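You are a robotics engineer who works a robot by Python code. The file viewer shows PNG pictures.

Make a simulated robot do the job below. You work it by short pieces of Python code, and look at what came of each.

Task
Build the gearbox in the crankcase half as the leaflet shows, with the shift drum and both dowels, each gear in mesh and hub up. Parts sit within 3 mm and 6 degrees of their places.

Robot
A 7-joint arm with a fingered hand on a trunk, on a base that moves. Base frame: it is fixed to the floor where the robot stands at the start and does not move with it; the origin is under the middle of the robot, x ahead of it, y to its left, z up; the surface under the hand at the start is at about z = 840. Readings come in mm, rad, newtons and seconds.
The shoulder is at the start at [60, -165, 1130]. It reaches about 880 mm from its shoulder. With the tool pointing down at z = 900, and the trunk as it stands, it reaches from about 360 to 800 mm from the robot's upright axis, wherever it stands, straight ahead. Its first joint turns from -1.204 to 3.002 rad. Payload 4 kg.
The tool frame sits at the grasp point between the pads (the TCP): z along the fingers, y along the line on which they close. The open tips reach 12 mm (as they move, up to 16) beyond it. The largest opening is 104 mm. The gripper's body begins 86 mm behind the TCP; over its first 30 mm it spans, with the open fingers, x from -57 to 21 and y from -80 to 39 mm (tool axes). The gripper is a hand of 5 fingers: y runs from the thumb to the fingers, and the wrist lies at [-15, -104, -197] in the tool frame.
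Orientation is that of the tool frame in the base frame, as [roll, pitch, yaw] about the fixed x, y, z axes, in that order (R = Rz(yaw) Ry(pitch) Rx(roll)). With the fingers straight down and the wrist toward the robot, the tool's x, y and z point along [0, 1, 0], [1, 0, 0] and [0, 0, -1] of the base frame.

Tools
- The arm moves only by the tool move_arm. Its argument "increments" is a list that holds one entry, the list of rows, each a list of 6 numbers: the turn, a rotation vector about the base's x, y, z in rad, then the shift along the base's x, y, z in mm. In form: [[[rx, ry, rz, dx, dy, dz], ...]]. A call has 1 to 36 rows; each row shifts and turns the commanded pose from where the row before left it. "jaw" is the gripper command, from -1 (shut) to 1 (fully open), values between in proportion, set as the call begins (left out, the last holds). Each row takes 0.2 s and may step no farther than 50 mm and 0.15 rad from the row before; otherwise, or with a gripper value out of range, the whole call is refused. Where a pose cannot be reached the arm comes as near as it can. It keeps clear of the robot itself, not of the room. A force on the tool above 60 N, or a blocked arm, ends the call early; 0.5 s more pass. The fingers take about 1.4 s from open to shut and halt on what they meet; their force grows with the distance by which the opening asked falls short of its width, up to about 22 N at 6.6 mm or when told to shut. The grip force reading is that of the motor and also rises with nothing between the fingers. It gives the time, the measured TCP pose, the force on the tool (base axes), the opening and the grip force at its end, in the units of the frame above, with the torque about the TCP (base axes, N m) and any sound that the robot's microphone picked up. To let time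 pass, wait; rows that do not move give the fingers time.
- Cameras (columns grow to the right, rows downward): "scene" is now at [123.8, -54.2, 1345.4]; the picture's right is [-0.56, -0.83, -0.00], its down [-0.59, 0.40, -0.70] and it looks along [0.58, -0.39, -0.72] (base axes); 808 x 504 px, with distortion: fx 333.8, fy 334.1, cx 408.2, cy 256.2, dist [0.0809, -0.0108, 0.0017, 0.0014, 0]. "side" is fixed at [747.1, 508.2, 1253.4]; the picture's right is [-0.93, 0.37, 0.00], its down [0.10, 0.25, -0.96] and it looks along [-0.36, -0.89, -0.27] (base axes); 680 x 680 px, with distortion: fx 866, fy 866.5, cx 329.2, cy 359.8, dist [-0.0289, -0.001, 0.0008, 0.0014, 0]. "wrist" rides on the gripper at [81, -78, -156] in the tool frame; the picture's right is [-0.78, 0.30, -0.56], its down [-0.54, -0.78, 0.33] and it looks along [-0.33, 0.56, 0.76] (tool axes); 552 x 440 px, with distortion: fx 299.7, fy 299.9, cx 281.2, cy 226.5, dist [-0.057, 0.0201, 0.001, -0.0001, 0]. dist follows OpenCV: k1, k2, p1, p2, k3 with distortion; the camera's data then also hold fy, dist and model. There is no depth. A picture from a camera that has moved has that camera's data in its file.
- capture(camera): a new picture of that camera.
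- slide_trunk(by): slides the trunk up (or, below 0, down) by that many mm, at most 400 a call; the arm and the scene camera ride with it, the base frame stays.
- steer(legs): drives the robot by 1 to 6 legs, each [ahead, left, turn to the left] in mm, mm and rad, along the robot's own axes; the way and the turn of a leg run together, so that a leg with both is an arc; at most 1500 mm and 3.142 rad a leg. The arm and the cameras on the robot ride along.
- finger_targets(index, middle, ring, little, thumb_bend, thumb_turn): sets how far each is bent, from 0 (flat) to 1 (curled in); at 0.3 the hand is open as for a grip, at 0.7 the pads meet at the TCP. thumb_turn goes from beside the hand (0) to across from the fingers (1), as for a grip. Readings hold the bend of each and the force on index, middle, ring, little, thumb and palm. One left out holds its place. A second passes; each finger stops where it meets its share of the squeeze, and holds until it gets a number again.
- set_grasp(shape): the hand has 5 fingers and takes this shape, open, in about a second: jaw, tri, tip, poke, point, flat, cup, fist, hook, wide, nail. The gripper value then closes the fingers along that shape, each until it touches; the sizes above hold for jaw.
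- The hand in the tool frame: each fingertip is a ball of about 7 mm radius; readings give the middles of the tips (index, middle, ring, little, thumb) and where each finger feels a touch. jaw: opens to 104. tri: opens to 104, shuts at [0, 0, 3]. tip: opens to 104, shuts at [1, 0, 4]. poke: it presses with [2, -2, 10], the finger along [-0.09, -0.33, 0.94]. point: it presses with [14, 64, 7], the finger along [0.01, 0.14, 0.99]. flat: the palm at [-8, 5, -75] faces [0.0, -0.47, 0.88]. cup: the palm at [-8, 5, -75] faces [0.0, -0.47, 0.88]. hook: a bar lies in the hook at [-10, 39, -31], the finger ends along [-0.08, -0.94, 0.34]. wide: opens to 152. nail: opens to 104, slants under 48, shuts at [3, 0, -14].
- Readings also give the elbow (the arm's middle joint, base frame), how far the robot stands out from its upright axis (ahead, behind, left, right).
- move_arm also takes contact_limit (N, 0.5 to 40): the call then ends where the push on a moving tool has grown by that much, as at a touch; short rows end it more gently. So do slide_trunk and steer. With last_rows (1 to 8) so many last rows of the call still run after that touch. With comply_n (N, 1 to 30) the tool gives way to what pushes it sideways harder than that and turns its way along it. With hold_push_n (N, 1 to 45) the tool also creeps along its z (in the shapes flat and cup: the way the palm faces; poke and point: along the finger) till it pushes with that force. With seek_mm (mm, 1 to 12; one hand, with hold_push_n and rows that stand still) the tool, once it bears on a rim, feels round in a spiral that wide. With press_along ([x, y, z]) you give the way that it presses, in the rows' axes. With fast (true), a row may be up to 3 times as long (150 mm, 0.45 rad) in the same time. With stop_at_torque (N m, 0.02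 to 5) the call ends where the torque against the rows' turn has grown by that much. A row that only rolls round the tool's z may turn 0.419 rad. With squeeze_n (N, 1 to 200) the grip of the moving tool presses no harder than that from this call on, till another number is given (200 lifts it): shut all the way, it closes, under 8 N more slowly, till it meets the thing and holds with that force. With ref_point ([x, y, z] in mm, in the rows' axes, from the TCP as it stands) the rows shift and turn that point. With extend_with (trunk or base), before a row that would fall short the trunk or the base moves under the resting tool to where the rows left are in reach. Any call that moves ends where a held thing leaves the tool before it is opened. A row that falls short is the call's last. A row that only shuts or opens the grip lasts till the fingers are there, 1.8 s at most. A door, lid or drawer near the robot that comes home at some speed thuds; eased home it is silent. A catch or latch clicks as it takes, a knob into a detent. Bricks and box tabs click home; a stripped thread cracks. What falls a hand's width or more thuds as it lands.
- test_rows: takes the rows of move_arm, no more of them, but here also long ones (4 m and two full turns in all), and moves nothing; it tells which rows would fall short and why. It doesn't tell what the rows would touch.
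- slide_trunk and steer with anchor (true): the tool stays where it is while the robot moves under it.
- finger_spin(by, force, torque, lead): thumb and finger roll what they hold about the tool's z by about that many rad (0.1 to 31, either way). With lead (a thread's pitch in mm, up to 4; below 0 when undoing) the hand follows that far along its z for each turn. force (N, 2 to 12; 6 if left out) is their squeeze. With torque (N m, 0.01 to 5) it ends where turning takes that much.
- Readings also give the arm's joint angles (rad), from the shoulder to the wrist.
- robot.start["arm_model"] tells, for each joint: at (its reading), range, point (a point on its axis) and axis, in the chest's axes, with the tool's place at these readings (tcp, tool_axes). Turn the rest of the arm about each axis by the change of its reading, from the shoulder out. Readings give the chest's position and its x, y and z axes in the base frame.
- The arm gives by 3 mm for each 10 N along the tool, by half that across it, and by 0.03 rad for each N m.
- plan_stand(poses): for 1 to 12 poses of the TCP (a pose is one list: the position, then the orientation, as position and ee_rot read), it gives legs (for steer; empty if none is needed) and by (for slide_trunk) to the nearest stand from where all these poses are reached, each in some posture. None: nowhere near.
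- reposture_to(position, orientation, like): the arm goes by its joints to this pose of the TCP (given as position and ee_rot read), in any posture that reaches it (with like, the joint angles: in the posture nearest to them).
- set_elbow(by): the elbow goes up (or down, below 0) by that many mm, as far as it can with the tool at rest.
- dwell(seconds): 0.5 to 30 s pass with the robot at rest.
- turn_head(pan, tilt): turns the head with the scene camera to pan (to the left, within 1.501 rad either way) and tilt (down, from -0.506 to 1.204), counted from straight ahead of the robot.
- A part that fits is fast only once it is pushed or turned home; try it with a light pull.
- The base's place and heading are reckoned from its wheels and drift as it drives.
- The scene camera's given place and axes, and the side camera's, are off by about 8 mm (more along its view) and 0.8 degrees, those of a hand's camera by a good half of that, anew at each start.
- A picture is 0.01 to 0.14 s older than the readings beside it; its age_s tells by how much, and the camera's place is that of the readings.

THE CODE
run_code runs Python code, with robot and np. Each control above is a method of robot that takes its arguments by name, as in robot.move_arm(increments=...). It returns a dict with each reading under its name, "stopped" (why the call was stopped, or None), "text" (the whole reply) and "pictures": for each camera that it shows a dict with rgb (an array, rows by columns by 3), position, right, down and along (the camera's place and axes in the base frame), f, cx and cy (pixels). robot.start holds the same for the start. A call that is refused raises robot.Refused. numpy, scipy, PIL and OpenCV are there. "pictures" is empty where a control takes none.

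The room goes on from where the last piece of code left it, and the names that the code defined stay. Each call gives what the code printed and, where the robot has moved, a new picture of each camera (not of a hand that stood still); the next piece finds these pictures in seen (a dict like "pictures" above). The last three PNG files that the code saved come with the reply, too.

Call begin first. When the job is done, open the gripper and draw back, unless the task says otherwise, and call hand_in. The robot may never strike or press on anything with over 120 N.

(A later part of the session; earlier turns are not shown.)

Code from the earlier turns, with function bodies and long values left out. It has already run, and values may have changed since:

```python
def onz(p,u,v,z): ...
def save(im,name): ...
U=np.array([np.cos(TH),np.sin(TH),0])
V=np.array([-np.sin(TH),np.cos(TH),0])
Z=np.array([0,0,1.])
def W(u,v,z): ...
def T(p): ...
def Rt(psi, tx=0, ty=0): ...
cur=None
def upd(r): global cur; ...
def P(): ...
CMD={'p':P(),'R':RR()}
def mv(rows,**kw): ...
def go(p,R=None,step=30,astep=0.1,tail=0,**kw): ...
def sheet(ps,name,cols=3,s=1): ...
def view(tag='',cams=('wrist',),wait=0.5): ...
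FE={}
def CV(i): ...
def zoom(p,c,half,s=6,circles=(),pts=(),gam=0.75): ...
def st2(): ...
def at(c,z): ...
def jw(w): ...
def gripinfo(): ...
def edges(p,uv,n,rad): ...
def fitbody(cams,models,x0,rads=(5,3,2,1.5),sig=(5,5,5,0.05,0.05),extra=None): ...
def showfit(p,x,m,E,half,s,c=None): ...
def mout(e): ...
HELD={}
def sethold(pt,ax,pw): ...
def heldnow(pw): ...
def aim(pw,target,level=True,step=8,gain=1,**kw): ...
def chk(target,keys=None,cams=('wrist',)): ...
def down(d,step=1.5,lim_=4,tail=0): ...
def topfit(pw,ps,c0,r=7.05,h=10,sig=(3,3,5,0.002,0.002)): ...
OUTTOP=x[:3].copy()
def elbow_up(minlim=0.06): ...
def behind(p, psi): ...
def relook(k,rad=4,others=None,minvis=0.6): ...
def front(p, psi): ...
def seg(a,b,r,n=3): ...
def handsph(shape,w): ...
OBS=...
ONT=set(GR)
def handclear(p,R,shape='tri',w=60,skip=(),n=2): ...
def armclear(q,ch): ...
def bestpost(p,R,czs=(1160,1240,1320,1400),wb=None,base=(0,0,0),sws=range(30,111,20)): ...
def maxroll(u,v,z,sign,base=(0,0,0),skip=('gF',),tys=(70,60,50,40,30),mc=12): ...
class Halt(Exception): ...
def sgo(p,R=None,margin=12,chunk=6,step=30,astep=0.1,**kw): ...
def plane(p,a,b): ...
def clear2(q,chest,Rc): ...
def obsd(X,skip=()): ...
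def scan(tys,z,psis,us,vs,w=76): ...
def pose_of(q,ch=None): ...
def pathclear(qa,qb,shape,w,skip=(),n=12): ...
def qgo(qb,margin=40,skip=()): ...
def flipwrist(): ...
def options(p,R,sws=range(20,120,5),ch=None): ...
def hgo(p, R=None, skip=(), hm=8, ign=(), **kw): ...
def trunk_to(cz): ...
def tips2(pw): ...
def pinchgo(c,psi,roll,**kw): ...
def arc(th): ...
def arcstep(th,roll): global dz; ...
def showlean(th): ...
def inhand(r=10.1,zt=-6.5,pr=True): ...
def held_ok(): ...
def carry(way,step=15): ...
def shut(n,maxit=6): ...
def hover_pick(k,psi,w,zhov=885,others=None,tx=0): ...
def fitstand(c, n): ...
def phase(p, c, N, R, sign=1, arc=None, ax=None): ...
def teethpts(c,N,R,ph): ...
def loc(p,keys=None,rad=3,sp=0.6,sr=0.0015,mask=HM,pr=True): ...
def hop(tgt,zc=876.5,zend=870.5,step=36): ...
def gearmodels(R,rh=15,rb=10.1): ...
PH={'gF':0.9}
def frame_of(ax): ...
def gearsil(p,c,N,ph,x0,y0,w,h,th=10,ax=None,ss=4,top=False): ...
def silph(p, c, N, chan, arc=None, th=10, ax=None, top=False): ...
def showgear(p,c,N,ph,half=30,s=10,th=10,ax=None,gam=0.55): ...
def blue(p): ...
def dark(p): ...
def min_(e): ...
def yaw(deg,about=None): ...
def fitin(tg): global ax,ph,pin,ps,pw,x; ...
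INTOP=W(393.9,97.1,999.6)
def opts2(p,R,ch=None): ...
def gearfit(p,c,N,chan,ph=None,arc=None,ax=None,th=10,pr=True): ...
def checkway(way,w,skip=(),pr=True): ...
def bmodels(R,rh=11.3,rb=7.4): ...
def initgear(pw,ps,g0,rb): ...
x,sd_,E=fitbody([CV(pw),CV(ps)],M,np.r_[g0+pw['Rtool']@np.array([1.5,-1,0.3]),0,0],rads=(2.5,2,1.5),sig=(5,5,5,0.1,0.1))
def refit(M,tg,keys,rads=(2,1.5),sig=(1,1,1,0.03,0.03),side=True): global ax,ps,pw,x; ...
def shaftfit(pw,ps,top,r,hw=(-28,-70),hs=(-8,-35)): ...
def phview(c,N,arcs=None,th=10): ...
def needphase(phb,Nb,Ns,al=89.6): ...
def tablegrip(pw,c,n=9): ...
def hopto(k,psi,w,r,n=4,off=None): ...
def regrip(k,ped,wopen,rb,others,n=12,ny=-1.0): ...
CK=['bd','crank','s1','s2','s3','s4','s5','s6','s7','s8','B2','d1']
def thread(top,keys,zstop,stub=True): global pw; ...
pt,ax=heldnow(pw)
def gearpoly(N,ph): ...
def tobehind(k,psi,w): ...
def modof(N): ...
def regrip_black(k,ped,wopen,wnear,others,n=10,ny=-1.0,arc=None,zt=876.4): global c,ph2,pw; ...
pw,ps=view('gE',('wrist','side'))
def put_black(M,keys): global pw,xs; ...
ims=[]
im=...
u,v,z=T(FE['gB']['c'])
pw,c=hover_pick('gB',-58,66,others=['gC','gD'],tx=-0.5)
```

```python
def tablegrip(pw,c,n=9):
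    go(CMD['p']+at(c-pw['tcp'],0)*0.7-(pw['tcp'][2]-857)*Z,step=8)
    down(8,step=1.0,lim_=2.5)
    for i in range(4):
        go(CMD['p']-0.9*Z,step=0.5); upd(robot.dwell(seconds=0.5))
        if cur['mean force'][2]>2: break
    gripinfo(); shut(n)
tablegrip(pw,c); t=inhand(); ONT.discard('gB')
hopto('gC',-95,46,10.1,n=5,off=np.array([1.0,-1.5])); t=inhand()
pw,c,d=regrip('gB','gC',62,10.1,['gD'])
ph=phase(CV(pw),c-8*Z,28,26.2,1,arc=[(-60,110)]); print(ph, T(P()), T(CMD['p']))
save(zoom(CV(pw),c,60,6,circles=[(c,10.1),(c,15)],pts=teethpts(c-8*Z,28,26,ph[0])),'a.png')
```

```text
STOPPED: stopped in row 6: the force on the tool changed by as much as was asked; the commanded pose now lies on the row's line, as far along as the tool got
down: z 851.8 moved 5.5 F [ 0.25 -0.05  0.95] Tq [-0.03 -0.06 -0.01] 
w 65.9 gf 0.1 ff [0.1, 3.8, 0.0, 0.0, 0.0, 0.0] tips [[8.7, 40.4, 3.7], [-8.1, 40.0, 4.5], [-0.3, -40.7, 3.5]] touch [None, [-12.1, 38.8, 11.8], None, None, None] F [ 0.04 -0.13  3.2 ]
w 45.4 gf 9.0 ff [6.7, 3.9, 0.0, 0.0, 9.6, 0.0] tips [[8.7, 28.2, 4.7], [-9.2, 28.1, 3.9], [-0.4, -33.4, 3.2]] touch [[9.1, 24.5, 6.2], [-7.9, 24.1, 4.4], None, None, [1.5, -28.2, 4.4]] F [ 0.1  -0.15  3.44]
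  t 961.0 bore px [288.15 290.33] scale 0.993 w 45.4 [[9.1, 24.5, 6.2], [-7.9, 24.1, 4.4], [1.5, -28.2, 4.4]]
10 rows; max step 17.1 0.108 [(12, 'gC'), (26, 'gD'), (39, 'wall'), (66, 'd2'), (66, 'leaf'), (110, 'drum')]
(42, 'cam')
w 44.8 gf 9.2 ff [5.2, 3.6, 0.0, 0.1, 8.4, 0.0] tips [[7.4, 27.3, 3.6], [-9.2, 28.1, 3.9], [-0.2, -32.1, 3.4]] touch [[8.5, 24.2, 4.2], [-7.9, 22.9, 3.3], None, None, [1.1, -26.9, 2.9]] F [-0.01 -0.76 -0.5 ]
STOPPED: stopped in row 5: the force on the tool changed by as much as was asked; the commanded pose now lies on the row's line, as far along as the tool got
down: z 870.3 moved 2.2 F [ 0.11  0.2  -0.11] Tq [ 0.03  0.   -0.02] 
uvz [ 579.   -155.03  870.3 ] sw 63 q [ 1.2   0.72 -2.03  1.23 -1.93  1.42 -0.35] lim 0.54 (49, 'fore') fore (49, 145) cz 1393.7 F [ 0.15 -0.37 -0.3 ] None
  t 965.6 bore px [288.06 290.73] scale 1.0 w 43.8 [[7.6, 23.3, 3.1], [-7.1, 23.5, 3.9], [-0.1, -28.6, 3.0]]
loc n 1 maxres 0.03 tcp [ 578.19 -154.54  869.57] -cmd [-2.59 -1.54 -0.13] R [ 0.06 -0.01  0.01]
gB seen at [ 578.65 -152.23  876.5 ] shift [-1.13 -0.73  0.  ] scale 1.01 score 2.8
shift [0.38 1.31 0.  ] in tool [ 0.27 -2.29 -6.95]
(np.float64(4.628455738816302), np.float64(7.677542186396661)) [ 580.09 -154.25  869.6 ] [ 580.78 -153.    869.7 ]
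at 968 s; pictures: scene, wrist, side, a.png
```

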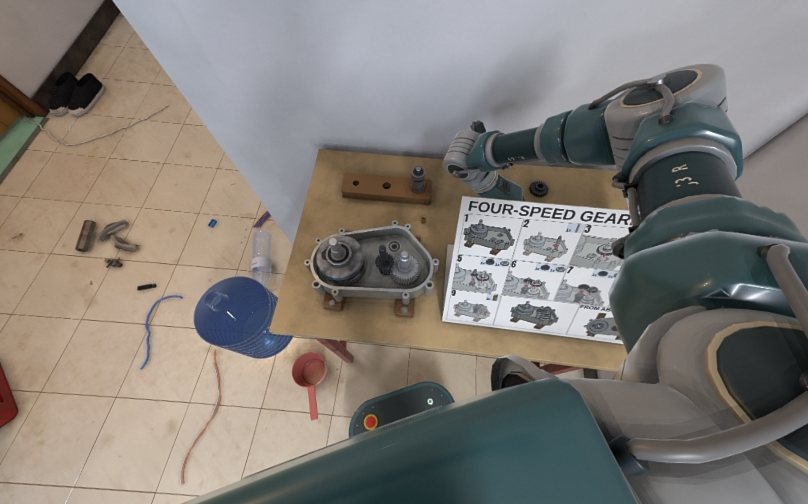

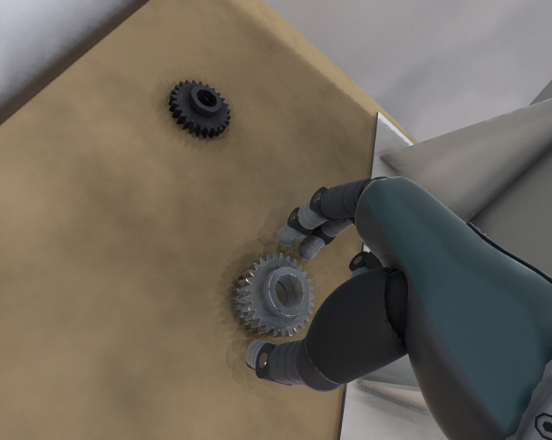

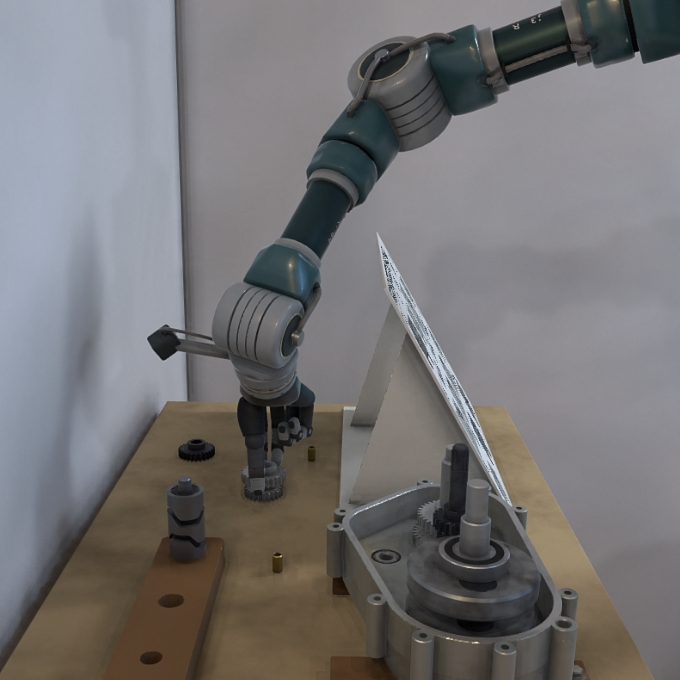

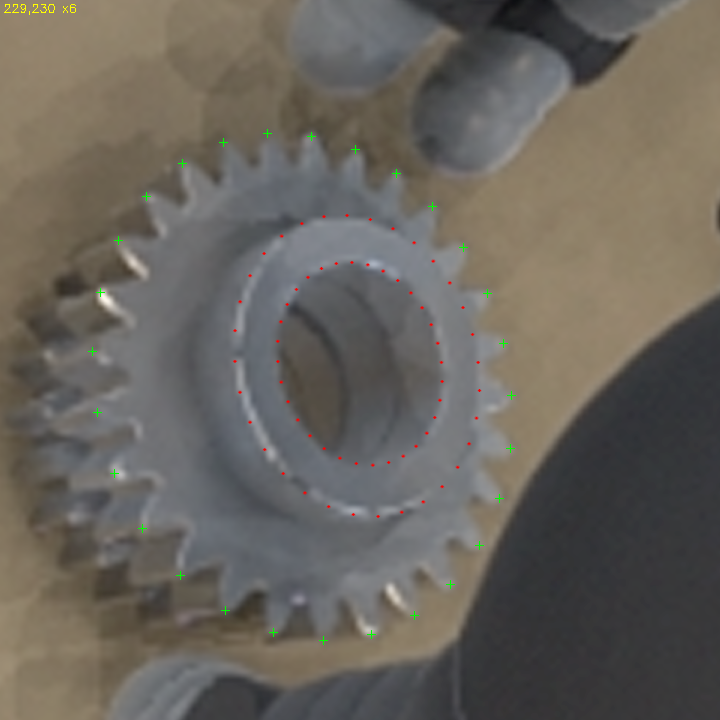

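```python
def psinow(R=None):
    R=CMD['R'] if R is None else R; y=T(R[:,1]); return np.degrees(np.arctan2(y[1],y[0]))
go(CMD['p']+d-3.6*Z,step=2); elbow_up(0.15)
mv([[0.]*6]*2,jaw=jw(54)); shut(12); t=inhand(zt=-10)
go(CMD['p']+4*Z,step=2); t=inhand(zt=-10); upd(robot.dwell(seconds=2)); t=inhand(zt=-10); gripinfo(); held_ok()
pw=view('gB',wait=0); loc(pw,['gD']); c=onz(CV(pw),*t[0],pw['tcp'][2]+10); hp=pw['Rtool'].T@(c-pw['tcp']); print('in tool',hp)
for a in [(-50,40),(150,230),(-60,230)]: print(a,phase(CV(pw),c-8*Z,28,26.2,1,arc=[a]))
ph=phase(CV(pw),c-8*Z,28,26.2,1,arc=[(-50,60),(140,220)]); print(ph, psinow(pw['Rtool']))
save(zoom(CV(pw),c,60,6,circles=[(c,10.1),(c,15)],pts=teethpts(c-8*Z,28,26,ph[0])),'a.png')
cand=[psinow(pw['Rtool'])+11.77-ph[0]+k*360/28 for k in range(0,10)]; psiB=min(cand,key=lambda a:abs(a+18)); print(np.round(cand,1),psiB)
go(CMD['p']+14*Z,step=7)
try: carry([(595,-60,895,-90),(555,-10,905,-85),(545,40,960,-70),(520,60,1025,-40),(470,54,1025,psiB),(395,54.2,1012,psiB)],step=20)
except Halt as e: print('HALT',e)
st2(); gripinfo()
HELD['p']=np.array([hp[0],hp[1],8.0]); HELD['a']=np.array([0,0,-1.]); M=gearmodels(26.2)
save(zoom(CV(pw),c,60,6,circles=[(c,10.1),(c,15)],pts=teethpts(c-8*Z,28,26,ph[0])),'b.png')
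refit(M,OUTTOP,CK,rads=(4,3,2,1.5),sig=(3,3,3,0.1,0.1))
```

```text
w 45.0 gf 12.3 ff [6.4, 5.4, 0.0, 0.0, 11.5, 0.0] tips [[9.3, 28.6, 4.0], [-8.4, 28.1, 3.0], [-1.0, -31.5, 2.8]] touch [[8.1, 24.5, 4.2], [-7.1, 25.4, 3.0], None, None, [0.8, -26.0, 2.5]] F [-0.09 -0.25  0.08]
  t 973.8 bore px [292.84 286.13] scale 0.992 w 45.0 [[8.1, 24.5, 4.2], [-7.1, 25.4, 3.0], [0.8, -26.0, 2.5]]
  t 974.6 bore px [292.37 286.01] scale 0.999 w 44.9 [[7.9, 25.3, 3.9], [-7.2, 24.3, 2.8], [0.9, -25.6, 3.6]]
  t 976.6 bore px [292.37 285.99] scale 0.998 w 44.9 [[8.0, 24.7, 4.4], [-7.3, 24.5, 3.0], [0.7, -25.9, 3.0]]
w 44.9 gf 12.0 ff [6.2, 5.5, 0.0, 0.0, 11.7, 0.0] tips [[9.3, 28.6, 4.0], [-8.4, 28.1, 3.0], [-1.0, -31.5, 2.8]] touch [[8.0, 24.7, 4.4], [-7.3, 24.5, 3.0], None, None, [0.7, -25.9, 3.0]] F [-0.04 -0.02 -1.5 ]
loc n 1 maxres 0.03 tcp [ 578.69 -153.28  869.98] -cmd [-2.46 -1.59 -0.12] R [ 0.05 -0.01  0.02]
in tool [  0.9   -0.35 -10.  ]
(-50, 40) (np.float64(4.570441337304498), np.float64(8.095599891798484))
(150, 230) (np.float64(2.672099861710341), np.float64(3.26621413419347))
(-60, 230) (np.float64(3.7061675264641196), np.float64(4.879404406590386))
(np.float64(4.040641037194048), np.float64(5.391676683672562)) -95.04369488488048
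[-87.3 -74.5 -61.6 -48.7 -35.9 -23.  -10.2   2.7  15.5  28.4] -23.028621636360242
uvz [ 392.2    53.46 1013.8 ] sw 69 q [ 1.56  0.46 -2.23  2.24 -2.3   1.67 -0.38] lim 0.27 (32, 'palm') fore (159, 259) cz 1387.3 F [-0.45  0.57 -1.7 ] None
w 42.7 gf 11.9 ff [6.4, 4.8, 0.0, 0.0, 11.5, 0.0] tips [[9.3, 28.6, 4.0], [-10.4, 28.9, 3.7], [0.5, -31.6, 3.0]] touch [[8.8, 25.1, 3.8], [-8.3, 24.0, 3.9], None, None, [-0.3, -26.6, 2.6]] F [-0.45  0.57 -1.7 ]
loc n 6 maxres 0.13 tcp [ 393.69   53.29 1012.97] -cmd [-1.31 -0.91  0.97] R [-0.07 -0.01 -0.19]
held in tool [ 0.68 -0.97  7.68] [-0.56 -0.21]
bottom-target [-0.44 -0.16 22.6 ] tilt [-0.43 -0.36] F [-0.11 -0.23 -0.91] gf 12.1
at 988 s; pictures: scene, wrist, side, b.png, a.png
```

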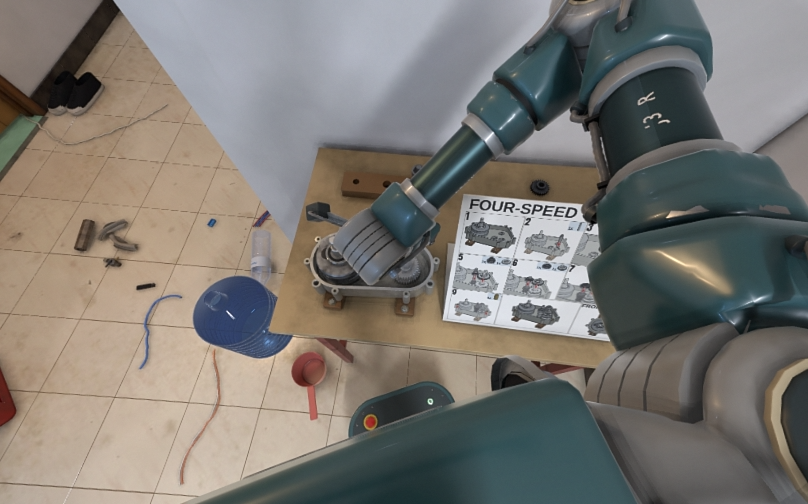

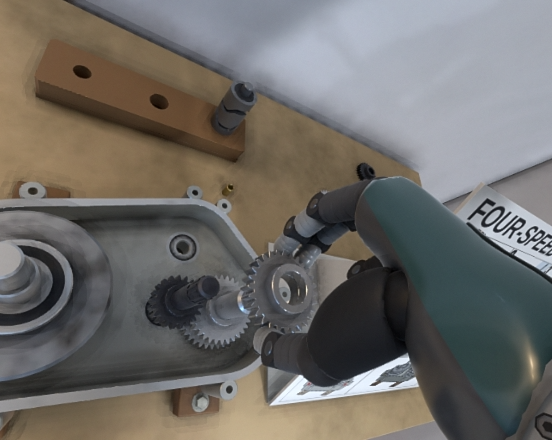

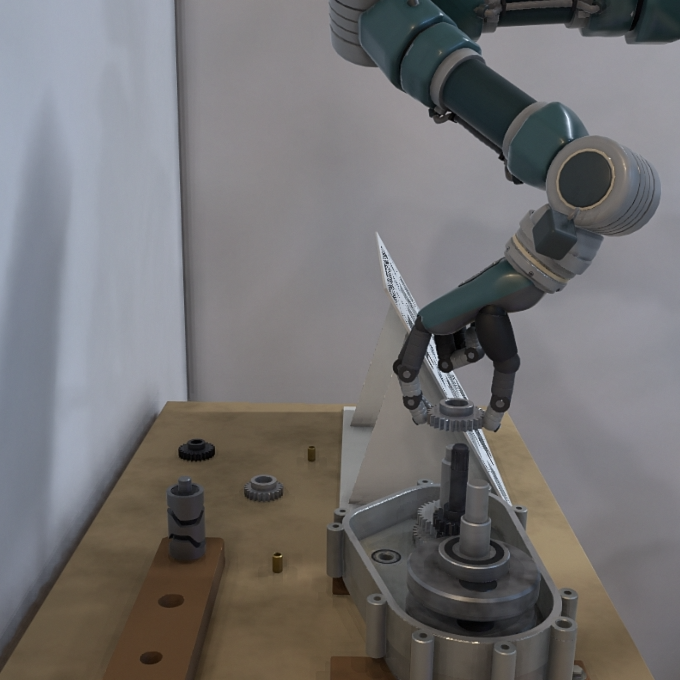

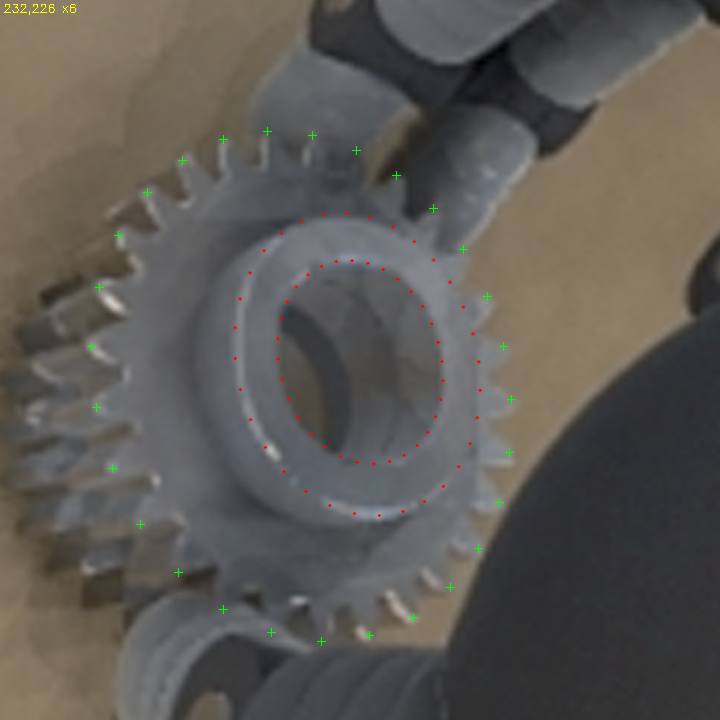

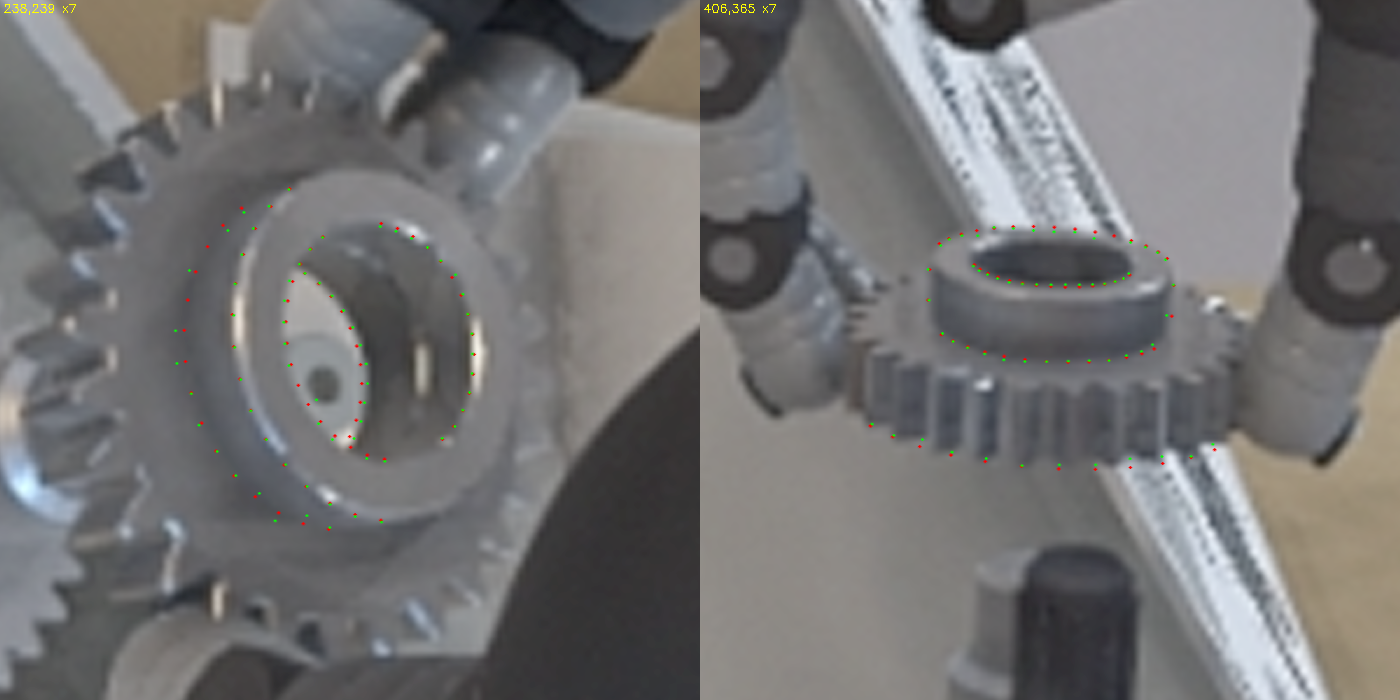

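```python
cA=x[:3]-8*ax
for a in [(30,130),(20,80),(90,150)]: print(a,phase(CV(pw),cA,28,26.2,1,arc=[a],ax=ax))
print('side',silph(CV(ps),cA,28,dark(ps),arc=[(60,120)],ax=ax))
sheet([showgear(CV(pw),cA,28,11.77,55,8,ax=ax,gam=0.8),showgear(CV(ps),cA,28,11.77,36,12,ax=ax,gam=0.8)],'a.png',2)
```

```text
(30, 130) (np.float64(0.16618355028295104), np.float64(7.656277145251425))
(20, 80) (np.float64(0.9003404996700766), np.float64(9.027554186155044))
(90, 150) (np.float64(11.498731669760744), np.float64(6.973854400181405))
side (11.7, 0.24)
at 988 s; pictures: a.png
```

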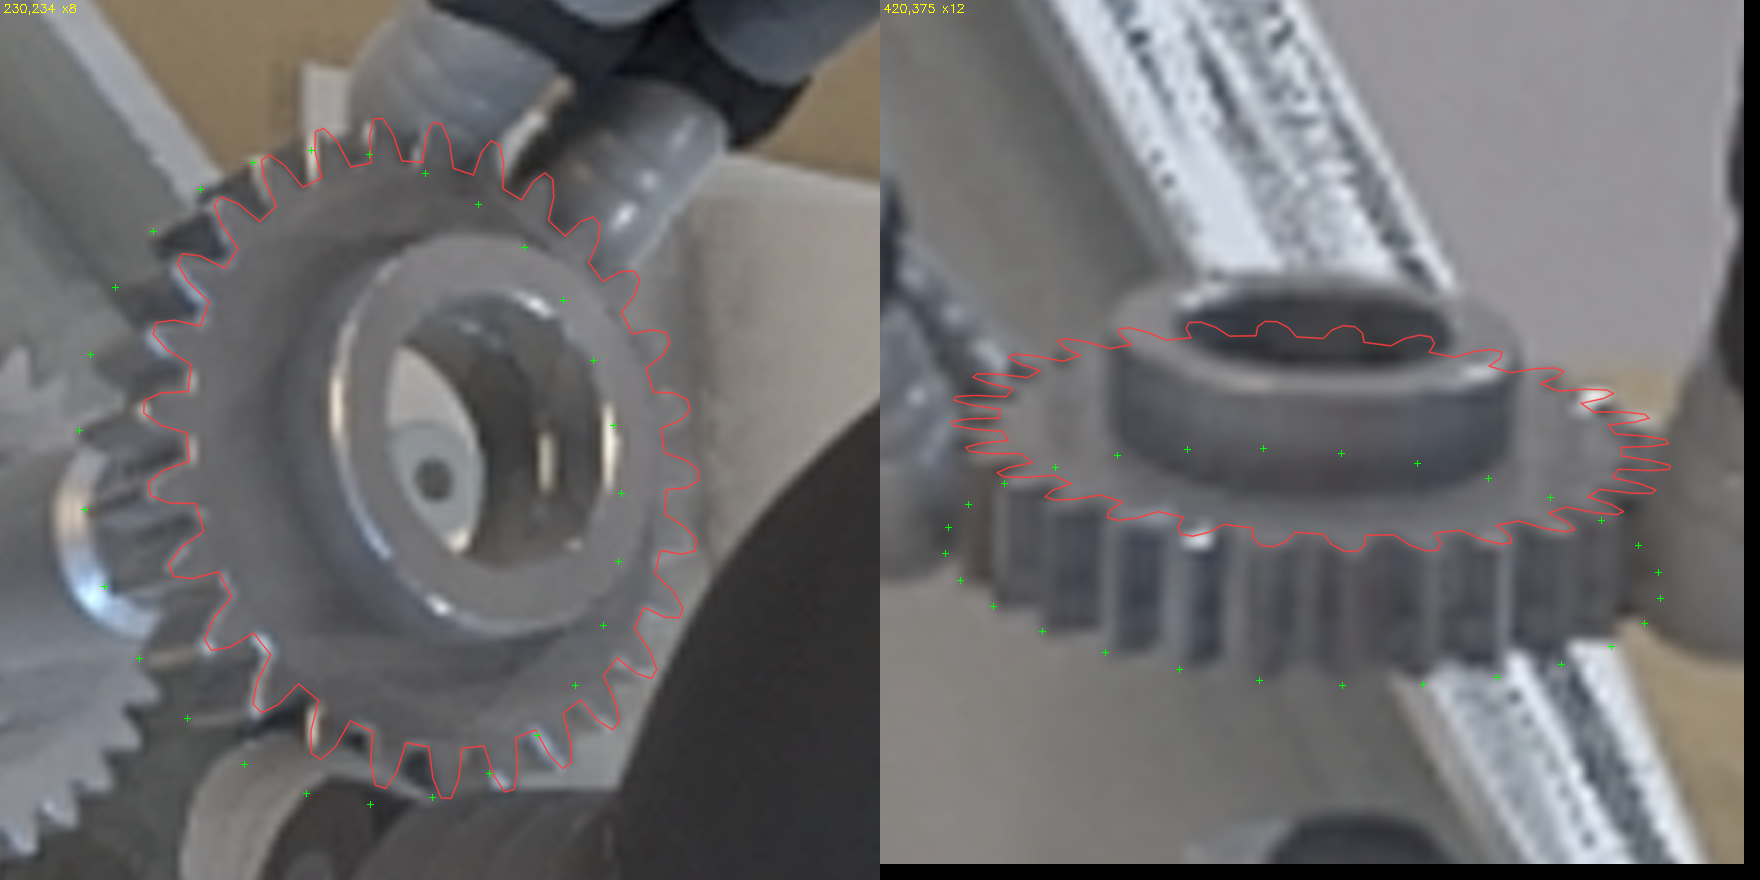

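```python
yaw(-0.6); pw=chk(OUTTOP,CK)
thread(OUTTOP,CK,942)
r=down(18,step=1.0,lim_=3); pw=chk(at(OUTTOP,927),CK); gripinfo()
```

```text
loc n 6 maxres 0.23 tcp [ 393.87   53.3  1012.86] -cmd [-1.13 -0.9   0.86] R [ 0.08 -0.05 -0.05]
   held-target [-0.25 -0.13 22.5 ] tilt [-0.47 -0.51] F [ 0.15 -0.09 -1.29]
loc n 6 maxres 0.14 tcp [394.29  52.97 994.75] -cmd [-1.03 -1.43  1.25] R [ 0.11 -0.4  -0.04]
   held-target [ 0.15 -0.52  0.38] tilt [-0.35 -0.03] F [-0.13 -0.04 -1.04]
loc n 6 maxres 0.13 tcp [394.87  54.34 983.93] -cmd [-0.34 -0.59  1.82] R [ 0.08 -0.16 -0.08]
   held-target [0.66 0.84 0.57] tilt [0.23 0.03] F [ 0.31  0.3  -1.26]
loc n 6 maxres 0.11 tcp [394.44  53.56 980.69] -cmd [-0.08 -0.52  1.15] R [ 0.11  0.03 -0.05]
   held-target [ 0.23  0.07 -0.67] tilt [ 0.19 -0.03] F [-0.09  0.73 -1.55]
down: z 964.6 moved 14.9 F [ 0.22  0.07 -1.14] Tq [ 0.    0.   -0.01] 
loc n 6 maxres 0.07 tcp [393.95  52.22 964.45] -cmd [-0.57 -1.86  0.9 ] R [ 0.06  0.04 -0.04]
   held-target [-0.26 -1.28 14.77] tilt [0.2  0.02] F [ 0.24  0.4  -1.08]
down: z 950.2 moved 13.3 F [-0.27 -0.14 -1.61] Tq [ 0.02 -0.01 -0.03] 
loc n 6 maxres 0.16 tcp [394.28  53.06 950.54] -cmd [-0.24 -1.02  1.76] R [ 0.09  0.1  -0.07]
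   held-target [ 0.06 -0.43  0.86] tilt [ 0.26 -0.01] F [-0.3  -0.13 -1.45]
STOPPED: stopped in row 18: the force on the tool changed by as much as was asked; the commanded pose now lies on the row's line, as far along as the tool got
down: z 934.7 moved 14.1 F [-0.15 -0.1  -0.11] Tq [-0.01 -0.05  0.02] 
loc n 6 maxres 0.14 tcp [394.03  52.3  933.95] -cmd [-0.49 -1.78 -0.95] R [ 0.    0.08 -0.07]
   held-target [-0.18 -1.2  -0.74] tilt [0.2  0.02] F [0.58 0.47 0.03]
w 43.5 gf 11.8 ff [7.5, 5.2, 0.1, 0.1, 12.4, 0.1] tips [[9.3, 28.6, 4.0], [-8.7, 29.5, 5.0], [0.0, -30.5, 2.7]] touch [[8.1, 24.9, 4.4], [-7.1, 25.4, 3.9], None, None, [0.3, -25.8, 3.7]] F [0.58 0.47 0.03]
at 1005 s; pictures: scene, wrist, side
```

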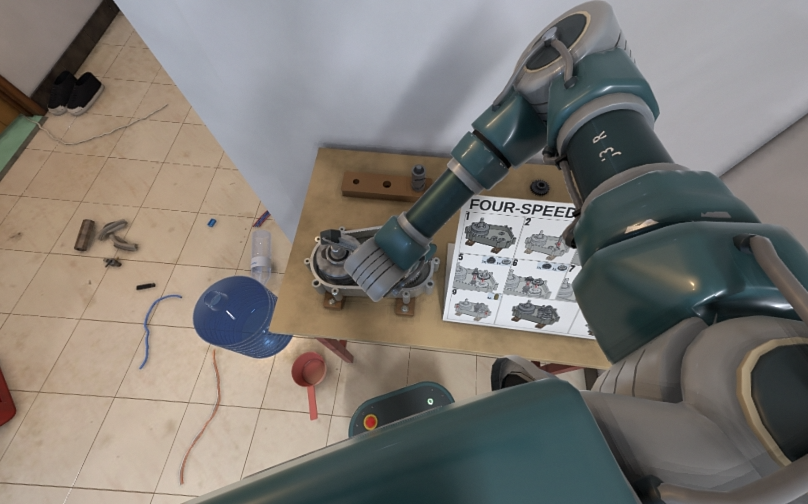

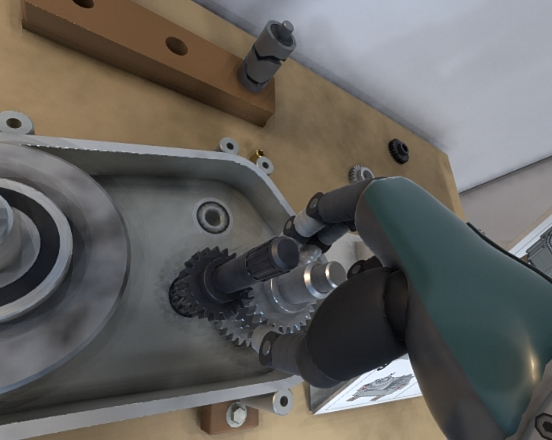

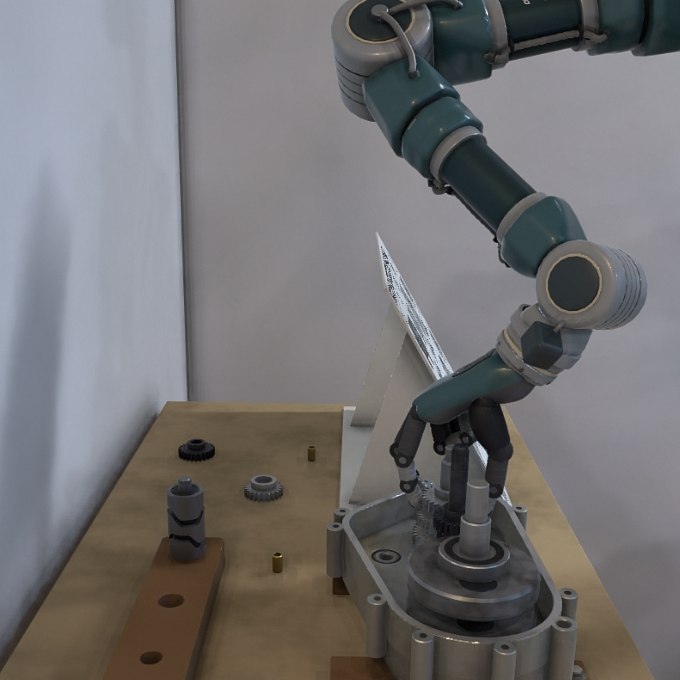

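```python
mv([[0.]*6]*4,jaw=jw(60)); gripinfo()
go(CMD['p']+22*Z,step=3,contact_limit=3); go(at(CMD['p'],1030),step=10)
OBS['gBo']=((393.7,54.2),26.2,937.2); OBS['gBh']=((393.7,54.2),15,945.2)
hgo(W(440,80,1040),Rt(-85))
pw,ps=view('gBseat',('wrist','side')); loc(pw,CK)
g=W(393.7,54.3,945); g2=W(394,97.1,945)
sheet([zoom(CV(pw),(g+g2)/2,55,7,circles=[(g,15),(g2,11.3),(g-8*Z,26)],gam=0.6),zoom(CV(ps),g,55,7,circles=[(g,15),(g-8*Z,26),(g2,11.3)],gam=0.6)],'b.png',2)
u,v,z=T(FE['gD']['c']); FE['gD']['r']=7.45
hgo(W(520,80,1050),Rt(-60),jaw=jw(60)); hgo(W(630,-30,1040),Rt(-58)); elbow_up(0.15)
hgo(W(u-10,v+60,1000),Rt(-58)); elbow_up(0.15); hgo(W(u,v,930),Rt(-58),step=20); elbow_up(0.15); st2()
pw,c=hover_pick('gD',-58,60,others=['gC'],tx=-0.5)
c2,ph2,sc_=gearfit(CV(pw),at(c,850.5),25,dark(pw))
print('in tool',pw['Rtool'].T@(c-pw['tcp']))
save(np.hstack([showgear(CV(pw),c2,25,ph2,45,7),zoom(CV(pw),c,45,7,circles=[(c,7.45),(c,11.5)],gam=0.5)]),'a.png')
```

```text
w 60.3 gf 0.1 ff [0.0, 0.1, 0.1, 0.0, 0.0, 0.0] tips [[9.0, 37.3, 3.8], [-9.5, 36.8, 3.0], [-0.1, -37.5, 2.6]] touch None F [ 0.23 -0.11  0.19]
loc n 4 maxres 0.03 tcp [ 438.46   77.77 1037.11] -cmd [-1.54 -2.23 -2.89] R [-0.37  0.31 -0.22]
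uvz [ 676.2  -269.22  926.6 ] sw 47 q [ 1.47  0.94 -2.37  1.25 -2.13  0.96 -0.94] lim 0.2 (34, 'cam') fore (104, 112) cz 1399.1 F [ 0.13 -0.05  0.8 ] None
loc n 0 maxres 0 tcp [ 674.29 -269.52  901.85] -cmd [-0.27 -2.01 -3.15] R [0.03 0.05 0.03]
gD seen at [ 675.83 -267.61  859.12] shift [ 1.27 -0.1   0.  ] scale 1.0 score 4.5
uvz [ 676.49 -265.21  877.1 ] sw 39 q [ 1.36  0.82 -2.43  1.1  -2.08  0.85 -0.89] lim 0.14 (33, 'cam') fore (80, 111) cz 1395.8 F [-0.37 -0.15  0.1 ] None
loc n 0 maxres 0 tcp [ 676.05 -267.28  877.74] -cmd [-0.05 -1.68 -2.52] R [ 0.07  0.04 -0.02]
gD seen at [ 675.73 -267.66  859.12] shift [-0.1  -0.05  0.  ] scale 1.0 score 4.4
gearfit [ 675.78 -267.58  850.5 ] ph 9.93 corr 0.846
in tool [-0.48  0.01 18.62]
at 1030 s; pictures: scene, wrist, side, b.png, a.png
```

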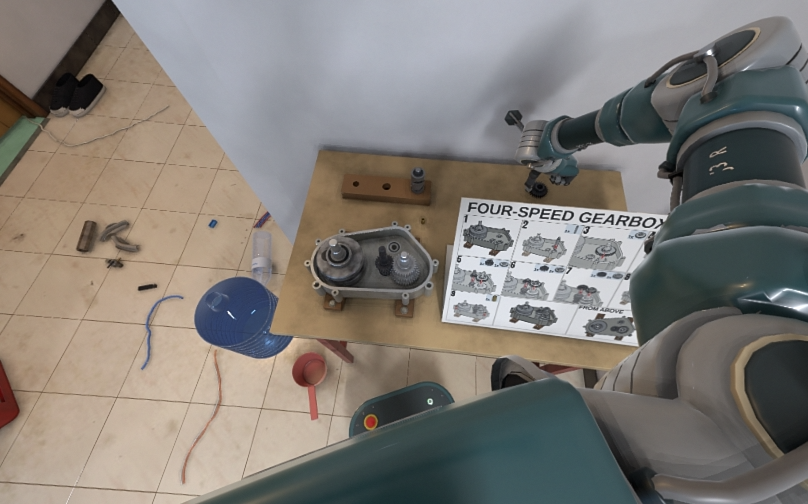

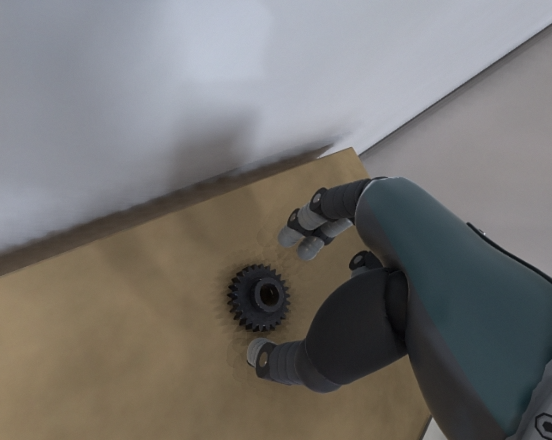

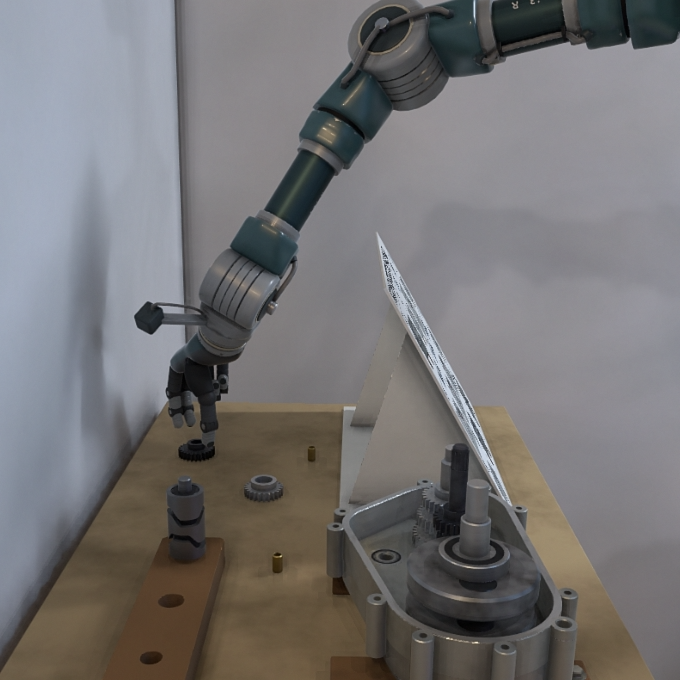

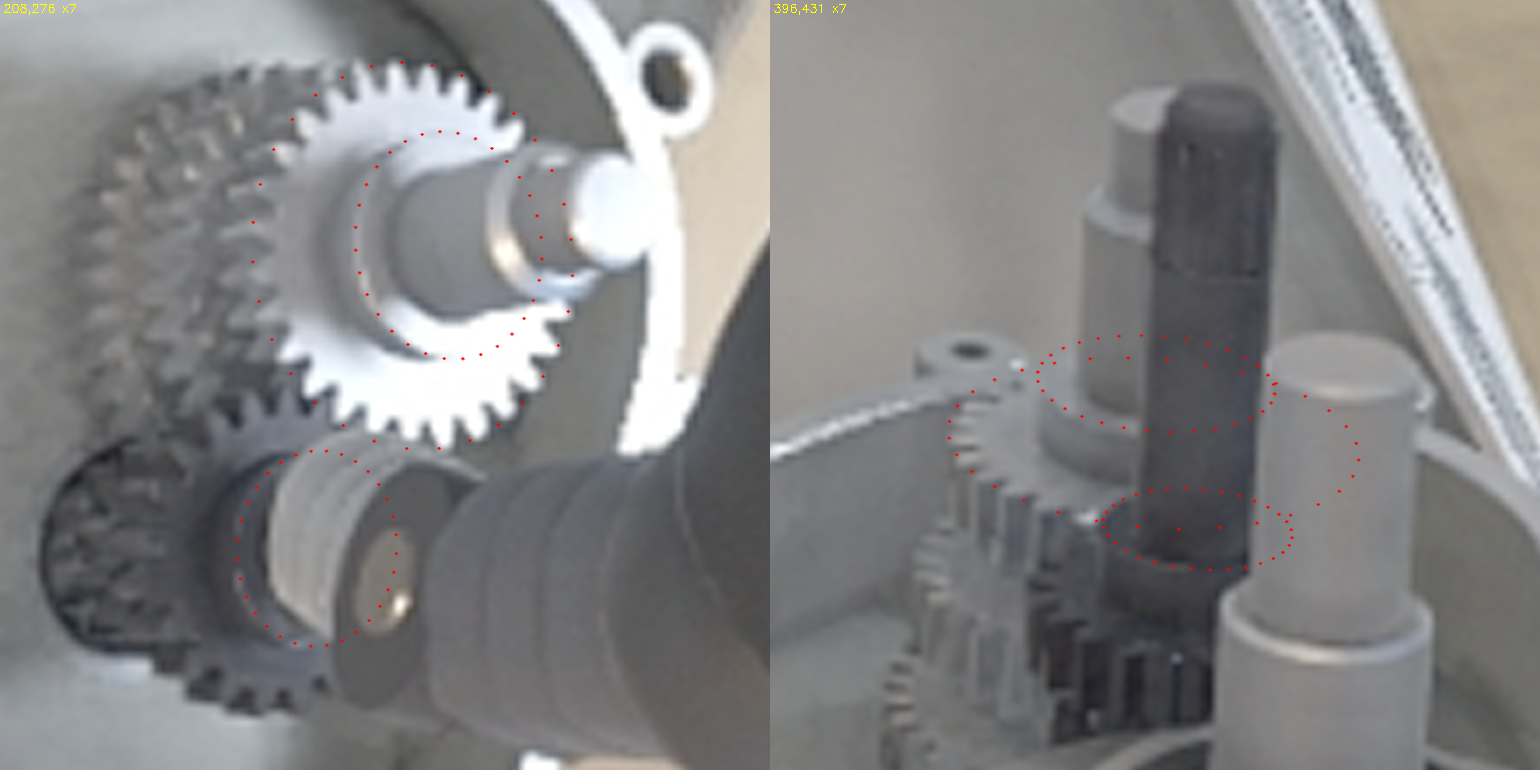

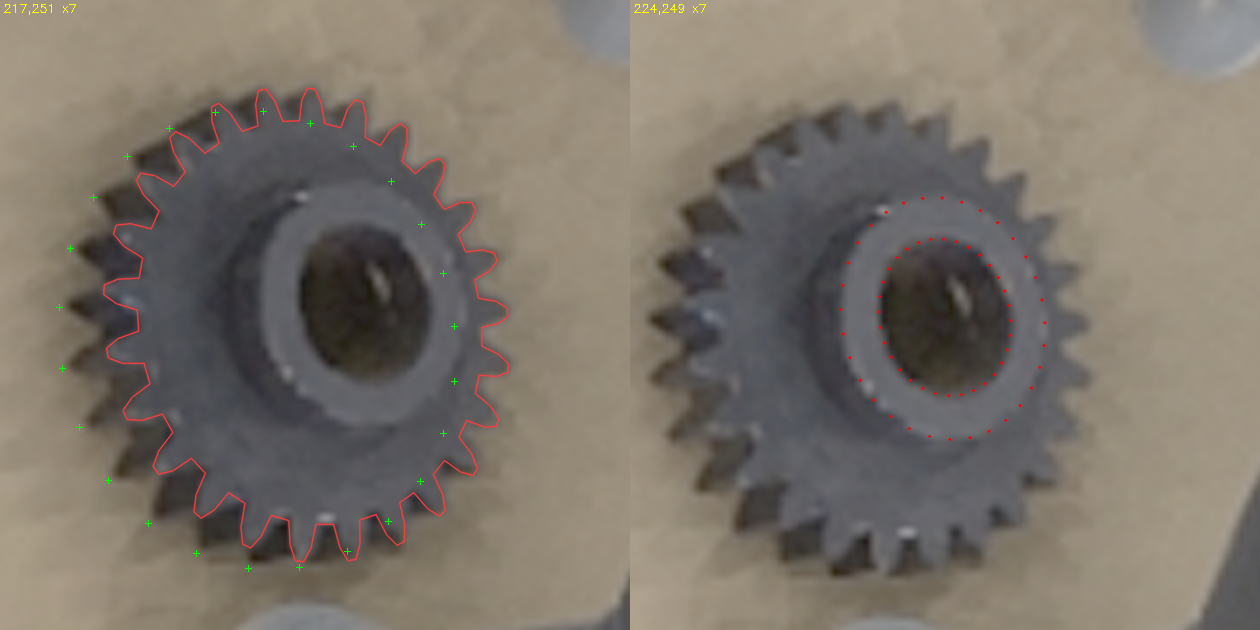

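```python
tablegrip(pw,at(c2,858.5)); t=inhand(7.45,-7); ONT.discard('gD')
hopto('gC',-98,40,7.45,n=5,off=np.array([1.0,-1.5])); t=inhand(7.45,-7)
zc=CMD['p'][2]
d=regrip_black('gD','gC',57,50,['d2']); print(T(P()),T(CMD['p']))
```

```text
STOPPED: stopped in row 8: the force on the tool changed by as much as was asked; the commanded pose now lies on the row's line, as far along as the tool got
down: z 850.4 moved 9.1 F [-0.19  0.4   1.04] Tq [-0.01 -0.    0.06] 
w 63.1 gf 0.0 ff [0.1, 0.0, 0.0, 0.0, 3.4, 0.1] tips [[9.0, 37.3, 3.8], [-9.5, 36.8, 3.0], [-0.2, -38.2, 4.3]] touch [None, None, None, None, [4.4, -42.2, 13.1]] F [0.26 0.52 4.39]
w 37.7 gf 9.1 ff [5.7, 3.3, 0.1, 0.1, 10.9, 0.0] tips [[8.4, 23.8, 4.0], [-9.2, 26.6, 4.1], [0.1, -30.7, 3.5]] touch [[9.5, 21.1, 5.7], [-8.9, 21.9, 3.7], None, None, [0.3, -27.7, 5.6]] F [-0.05  0.66  4.3 ]
  t 1036.7 bore px [290.47 292.44] scale 1.014 w 37.7 [[9.5, 21.1, 5.7], [-8.9, 21.9, 3.7], [0.3, -27.7, 5.6]]
10 rows; max step 24.8 0.117 [(11, 'gC'), (37, 'wall'), (65, 'leaf'), (68, 'd2')]
(39, 'cam')
w 38.6 gf 8.8 ff [5.0, 3.5, 0.0, 0.0, 9.2, 0.0] tips [[8.3, 24.9, 3.2], [-7.4, 26.1, 2.4], [2.0, -30.1, 3.6]] touch [[7.5, 20.4, 3.5], [-8.8, 21.5, 3.4], None, None, [0.3, -25.6, 2.7]] F [-0.54 -0.01 -0.9 ]
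STOPPED: stopped in row 5: the force on the tool changed by as much as was asked; the commanded pose now lies on the row's line, as far along as the tool got
down: z 869.3 moved 3.2 F [-0.05 -0.74  1.27] Tq [ 0.01 -0.01 -0.01] 
uvz [ 581.05 -154.5   869.3 ] sw 64 q [ 1.17  0.7  -2.    1.17 -1.92  1.44 -0.34] lim 0.57 (52, 'fore') fore (52, 136) cz 1398.5 F [-1.09 -0.24  1.4 ] None
  t 1042.0 bore px [292.4  290.44] scale 0.881 w 38.6 [[7.2, 20.0, 4.4], [-8.8, 20.7, 3.2], [0.2, -24.7, 3.4]]
loc n 0 maxres 0 tcp [ 580.46 -154.42  869.8 ] -cmd [-0.32 -1.42  0.5 ] R [-0.11  0.05  0.01]
[ 579.47 -151.67  876.4 ] in tool [-1.35 -2.47 -6.65]
shift [-1.13  1.76 -3.8 ]
[ 581.2  -154.33  869.2 ] [ 580.78 -153.    869.3 ]
at 1045 s; pictures: scene, wrist, side, a.png
```

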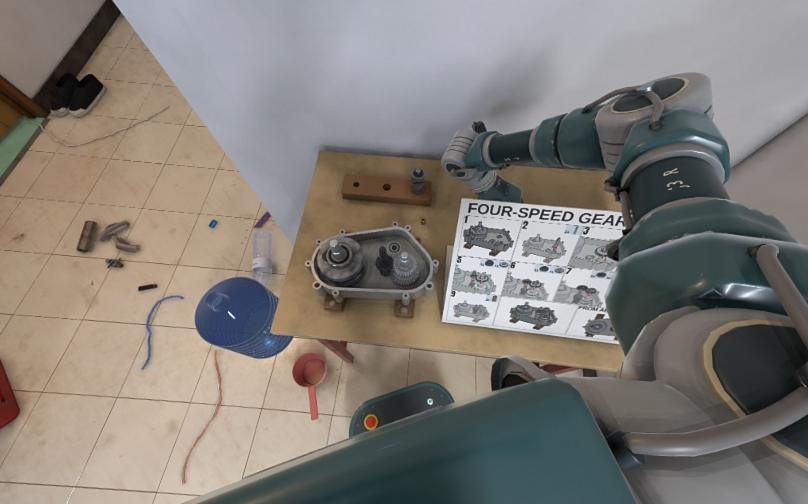

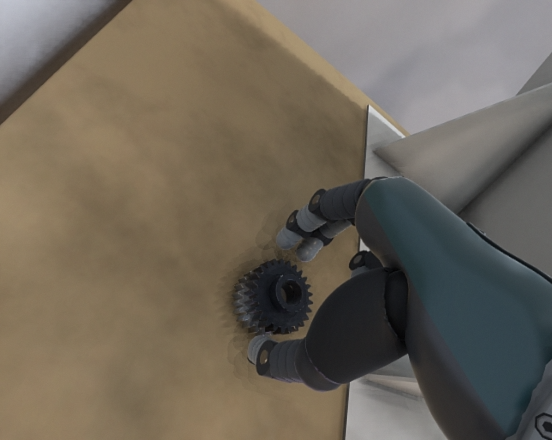

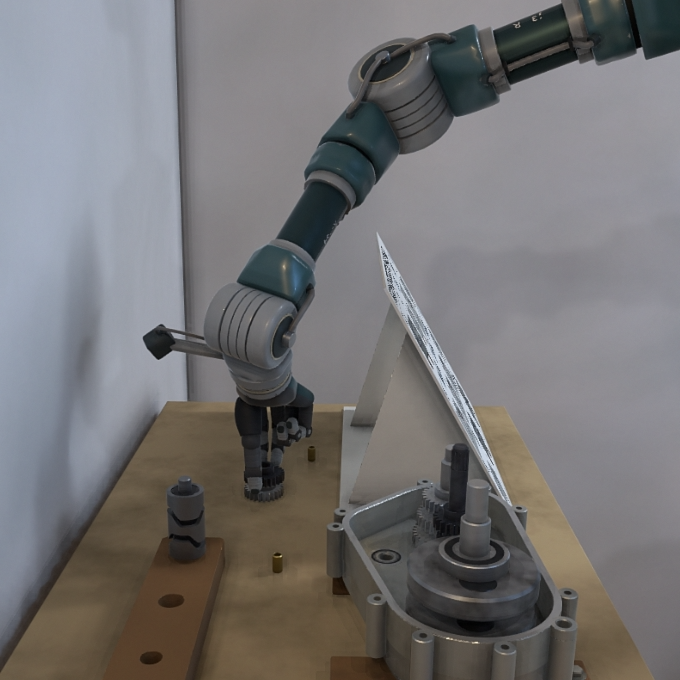

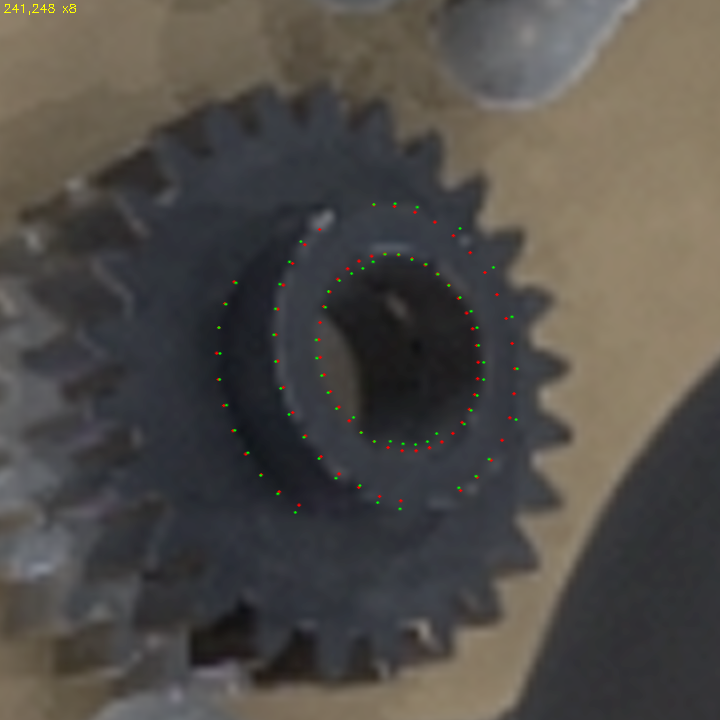

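```python
d[2]=-3.4
go(CMD['p']+d,step=2); elbow_up(0.15)
shut(11); t=inhand(7.45,-10)
go(CMD['p']+5*Z,step=2.5); t=inhand(7.45,-10); upd(robot.dwell(seconds=2)); t=inhand(7.45,-10); gripinfo()
held_ok()
go(CMD['p']+14*Z,step=7)
try: carry([(590,-70,900,-95),(560,-10,920,-90),(545,40,990,-90),(520,80,1040,-105),(470,100,1045,-130),(395,97,1030,-165)],step=20)
except Halt as e: print('HALT',e)
st2(); gripinfo()
HELD['p']=np.array([0.3,-1.2,7.6]); HELD['a']=np.array([0,0,-1.]); M=bmodels(23.6)
refit(M,INTOP,CK,rads=(3,2,1.5),sig=(3,3,3,0.05,0.05))
```

```text
w 39.4 gf 10.6 ff [6.2, 4.9, 0.0, 0.0, 11.0, 0.1] tips [[8.4, 24.7, 3.9], [-8.4, 25.7, 2.1], [-0.4, -29.8, 3.5]] touch [[6.9, 21.0, 4.3], [-7.8, 22.3, 3.1], None, None, [-1.0, -23.9, 3.6]] F [-0.03  0.02  0.  ]
  t 1049.2 bore px [295.25 287.04] scale 0.898 w 39.4 [[6.9, 21.0, 4.3], [-7.8, 22.3, 3.1], [-1.0, -23.9, 3.6]]
  t 1049.9 bore px [295.1  286.92] scale 0.894 w 39.4 [[8.5, 21.3, 3.9], [-8.9, 21.3, 2.7], [-0.9, -24.2, 3.5]]
  t 1051.9 bore px [295.52 287.42] scale 0.918 w 38.9 [[8.0, 20.9, 5.0], [-7.5, 21.8, 3.1], [-2.2, -24.4, 3.6]]
w 38.9 gf 11.4 ff [6.2, 5.3, 0.0, 0.0, 11.3, 0.0] tips [[8.4, 24.7, 3.9], [-8.4, 25.7, 2.1], [-0.6, -28.3, 2.2]] touch [[8.0, 20.9, 5.0], [-7.5, 21.8, 3.1], None, None, [-2.2, -24.4, 3.6]] F [-0.1   0.12 -0.95]
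uvz [ 395.43   94.52 1030.1 ] sw 82 q [ 1.4   0.54 -1.83  1.62 -1.14  1.48  1.12] lim 0.53 (105, 'cam') fore (144, 228) cz 1396.3 F [-0.55 -0.23 -2.2 ] None
w 37.7 gf 11.3 ff [6.3, 5.6, 0.1, 0.0, 11.7, 0.0] tips [[6.9, 25.9, 3.7], [-8.8, 26.0, 3.8], [-1.1, -29.1, 3.1]] touch [[6.7, 21.2, 4.6], [-7.4, 21.8, 3.6], None, None, [-1.6, -24.1, 3.2]] F [-0.55 -0.23 -2.2 ]
loc n 6 maxres 0.34 tcp [ 393.56   96.1  1030.2 ] -cmd [-1.44 -0.9   0.2 ] R [0.09 0.03 0.25]
held in tool [-1.52 -1.9   7.07] [ 3.67 -0.18]
bottom-target [ 1.09  0.97 23.53] tilt [ 1.17 -3.59] F [-0.19 -0.17 -0.99] gf 10.7
at 1062 s; pictures: scene, wrist, side, a.png
```

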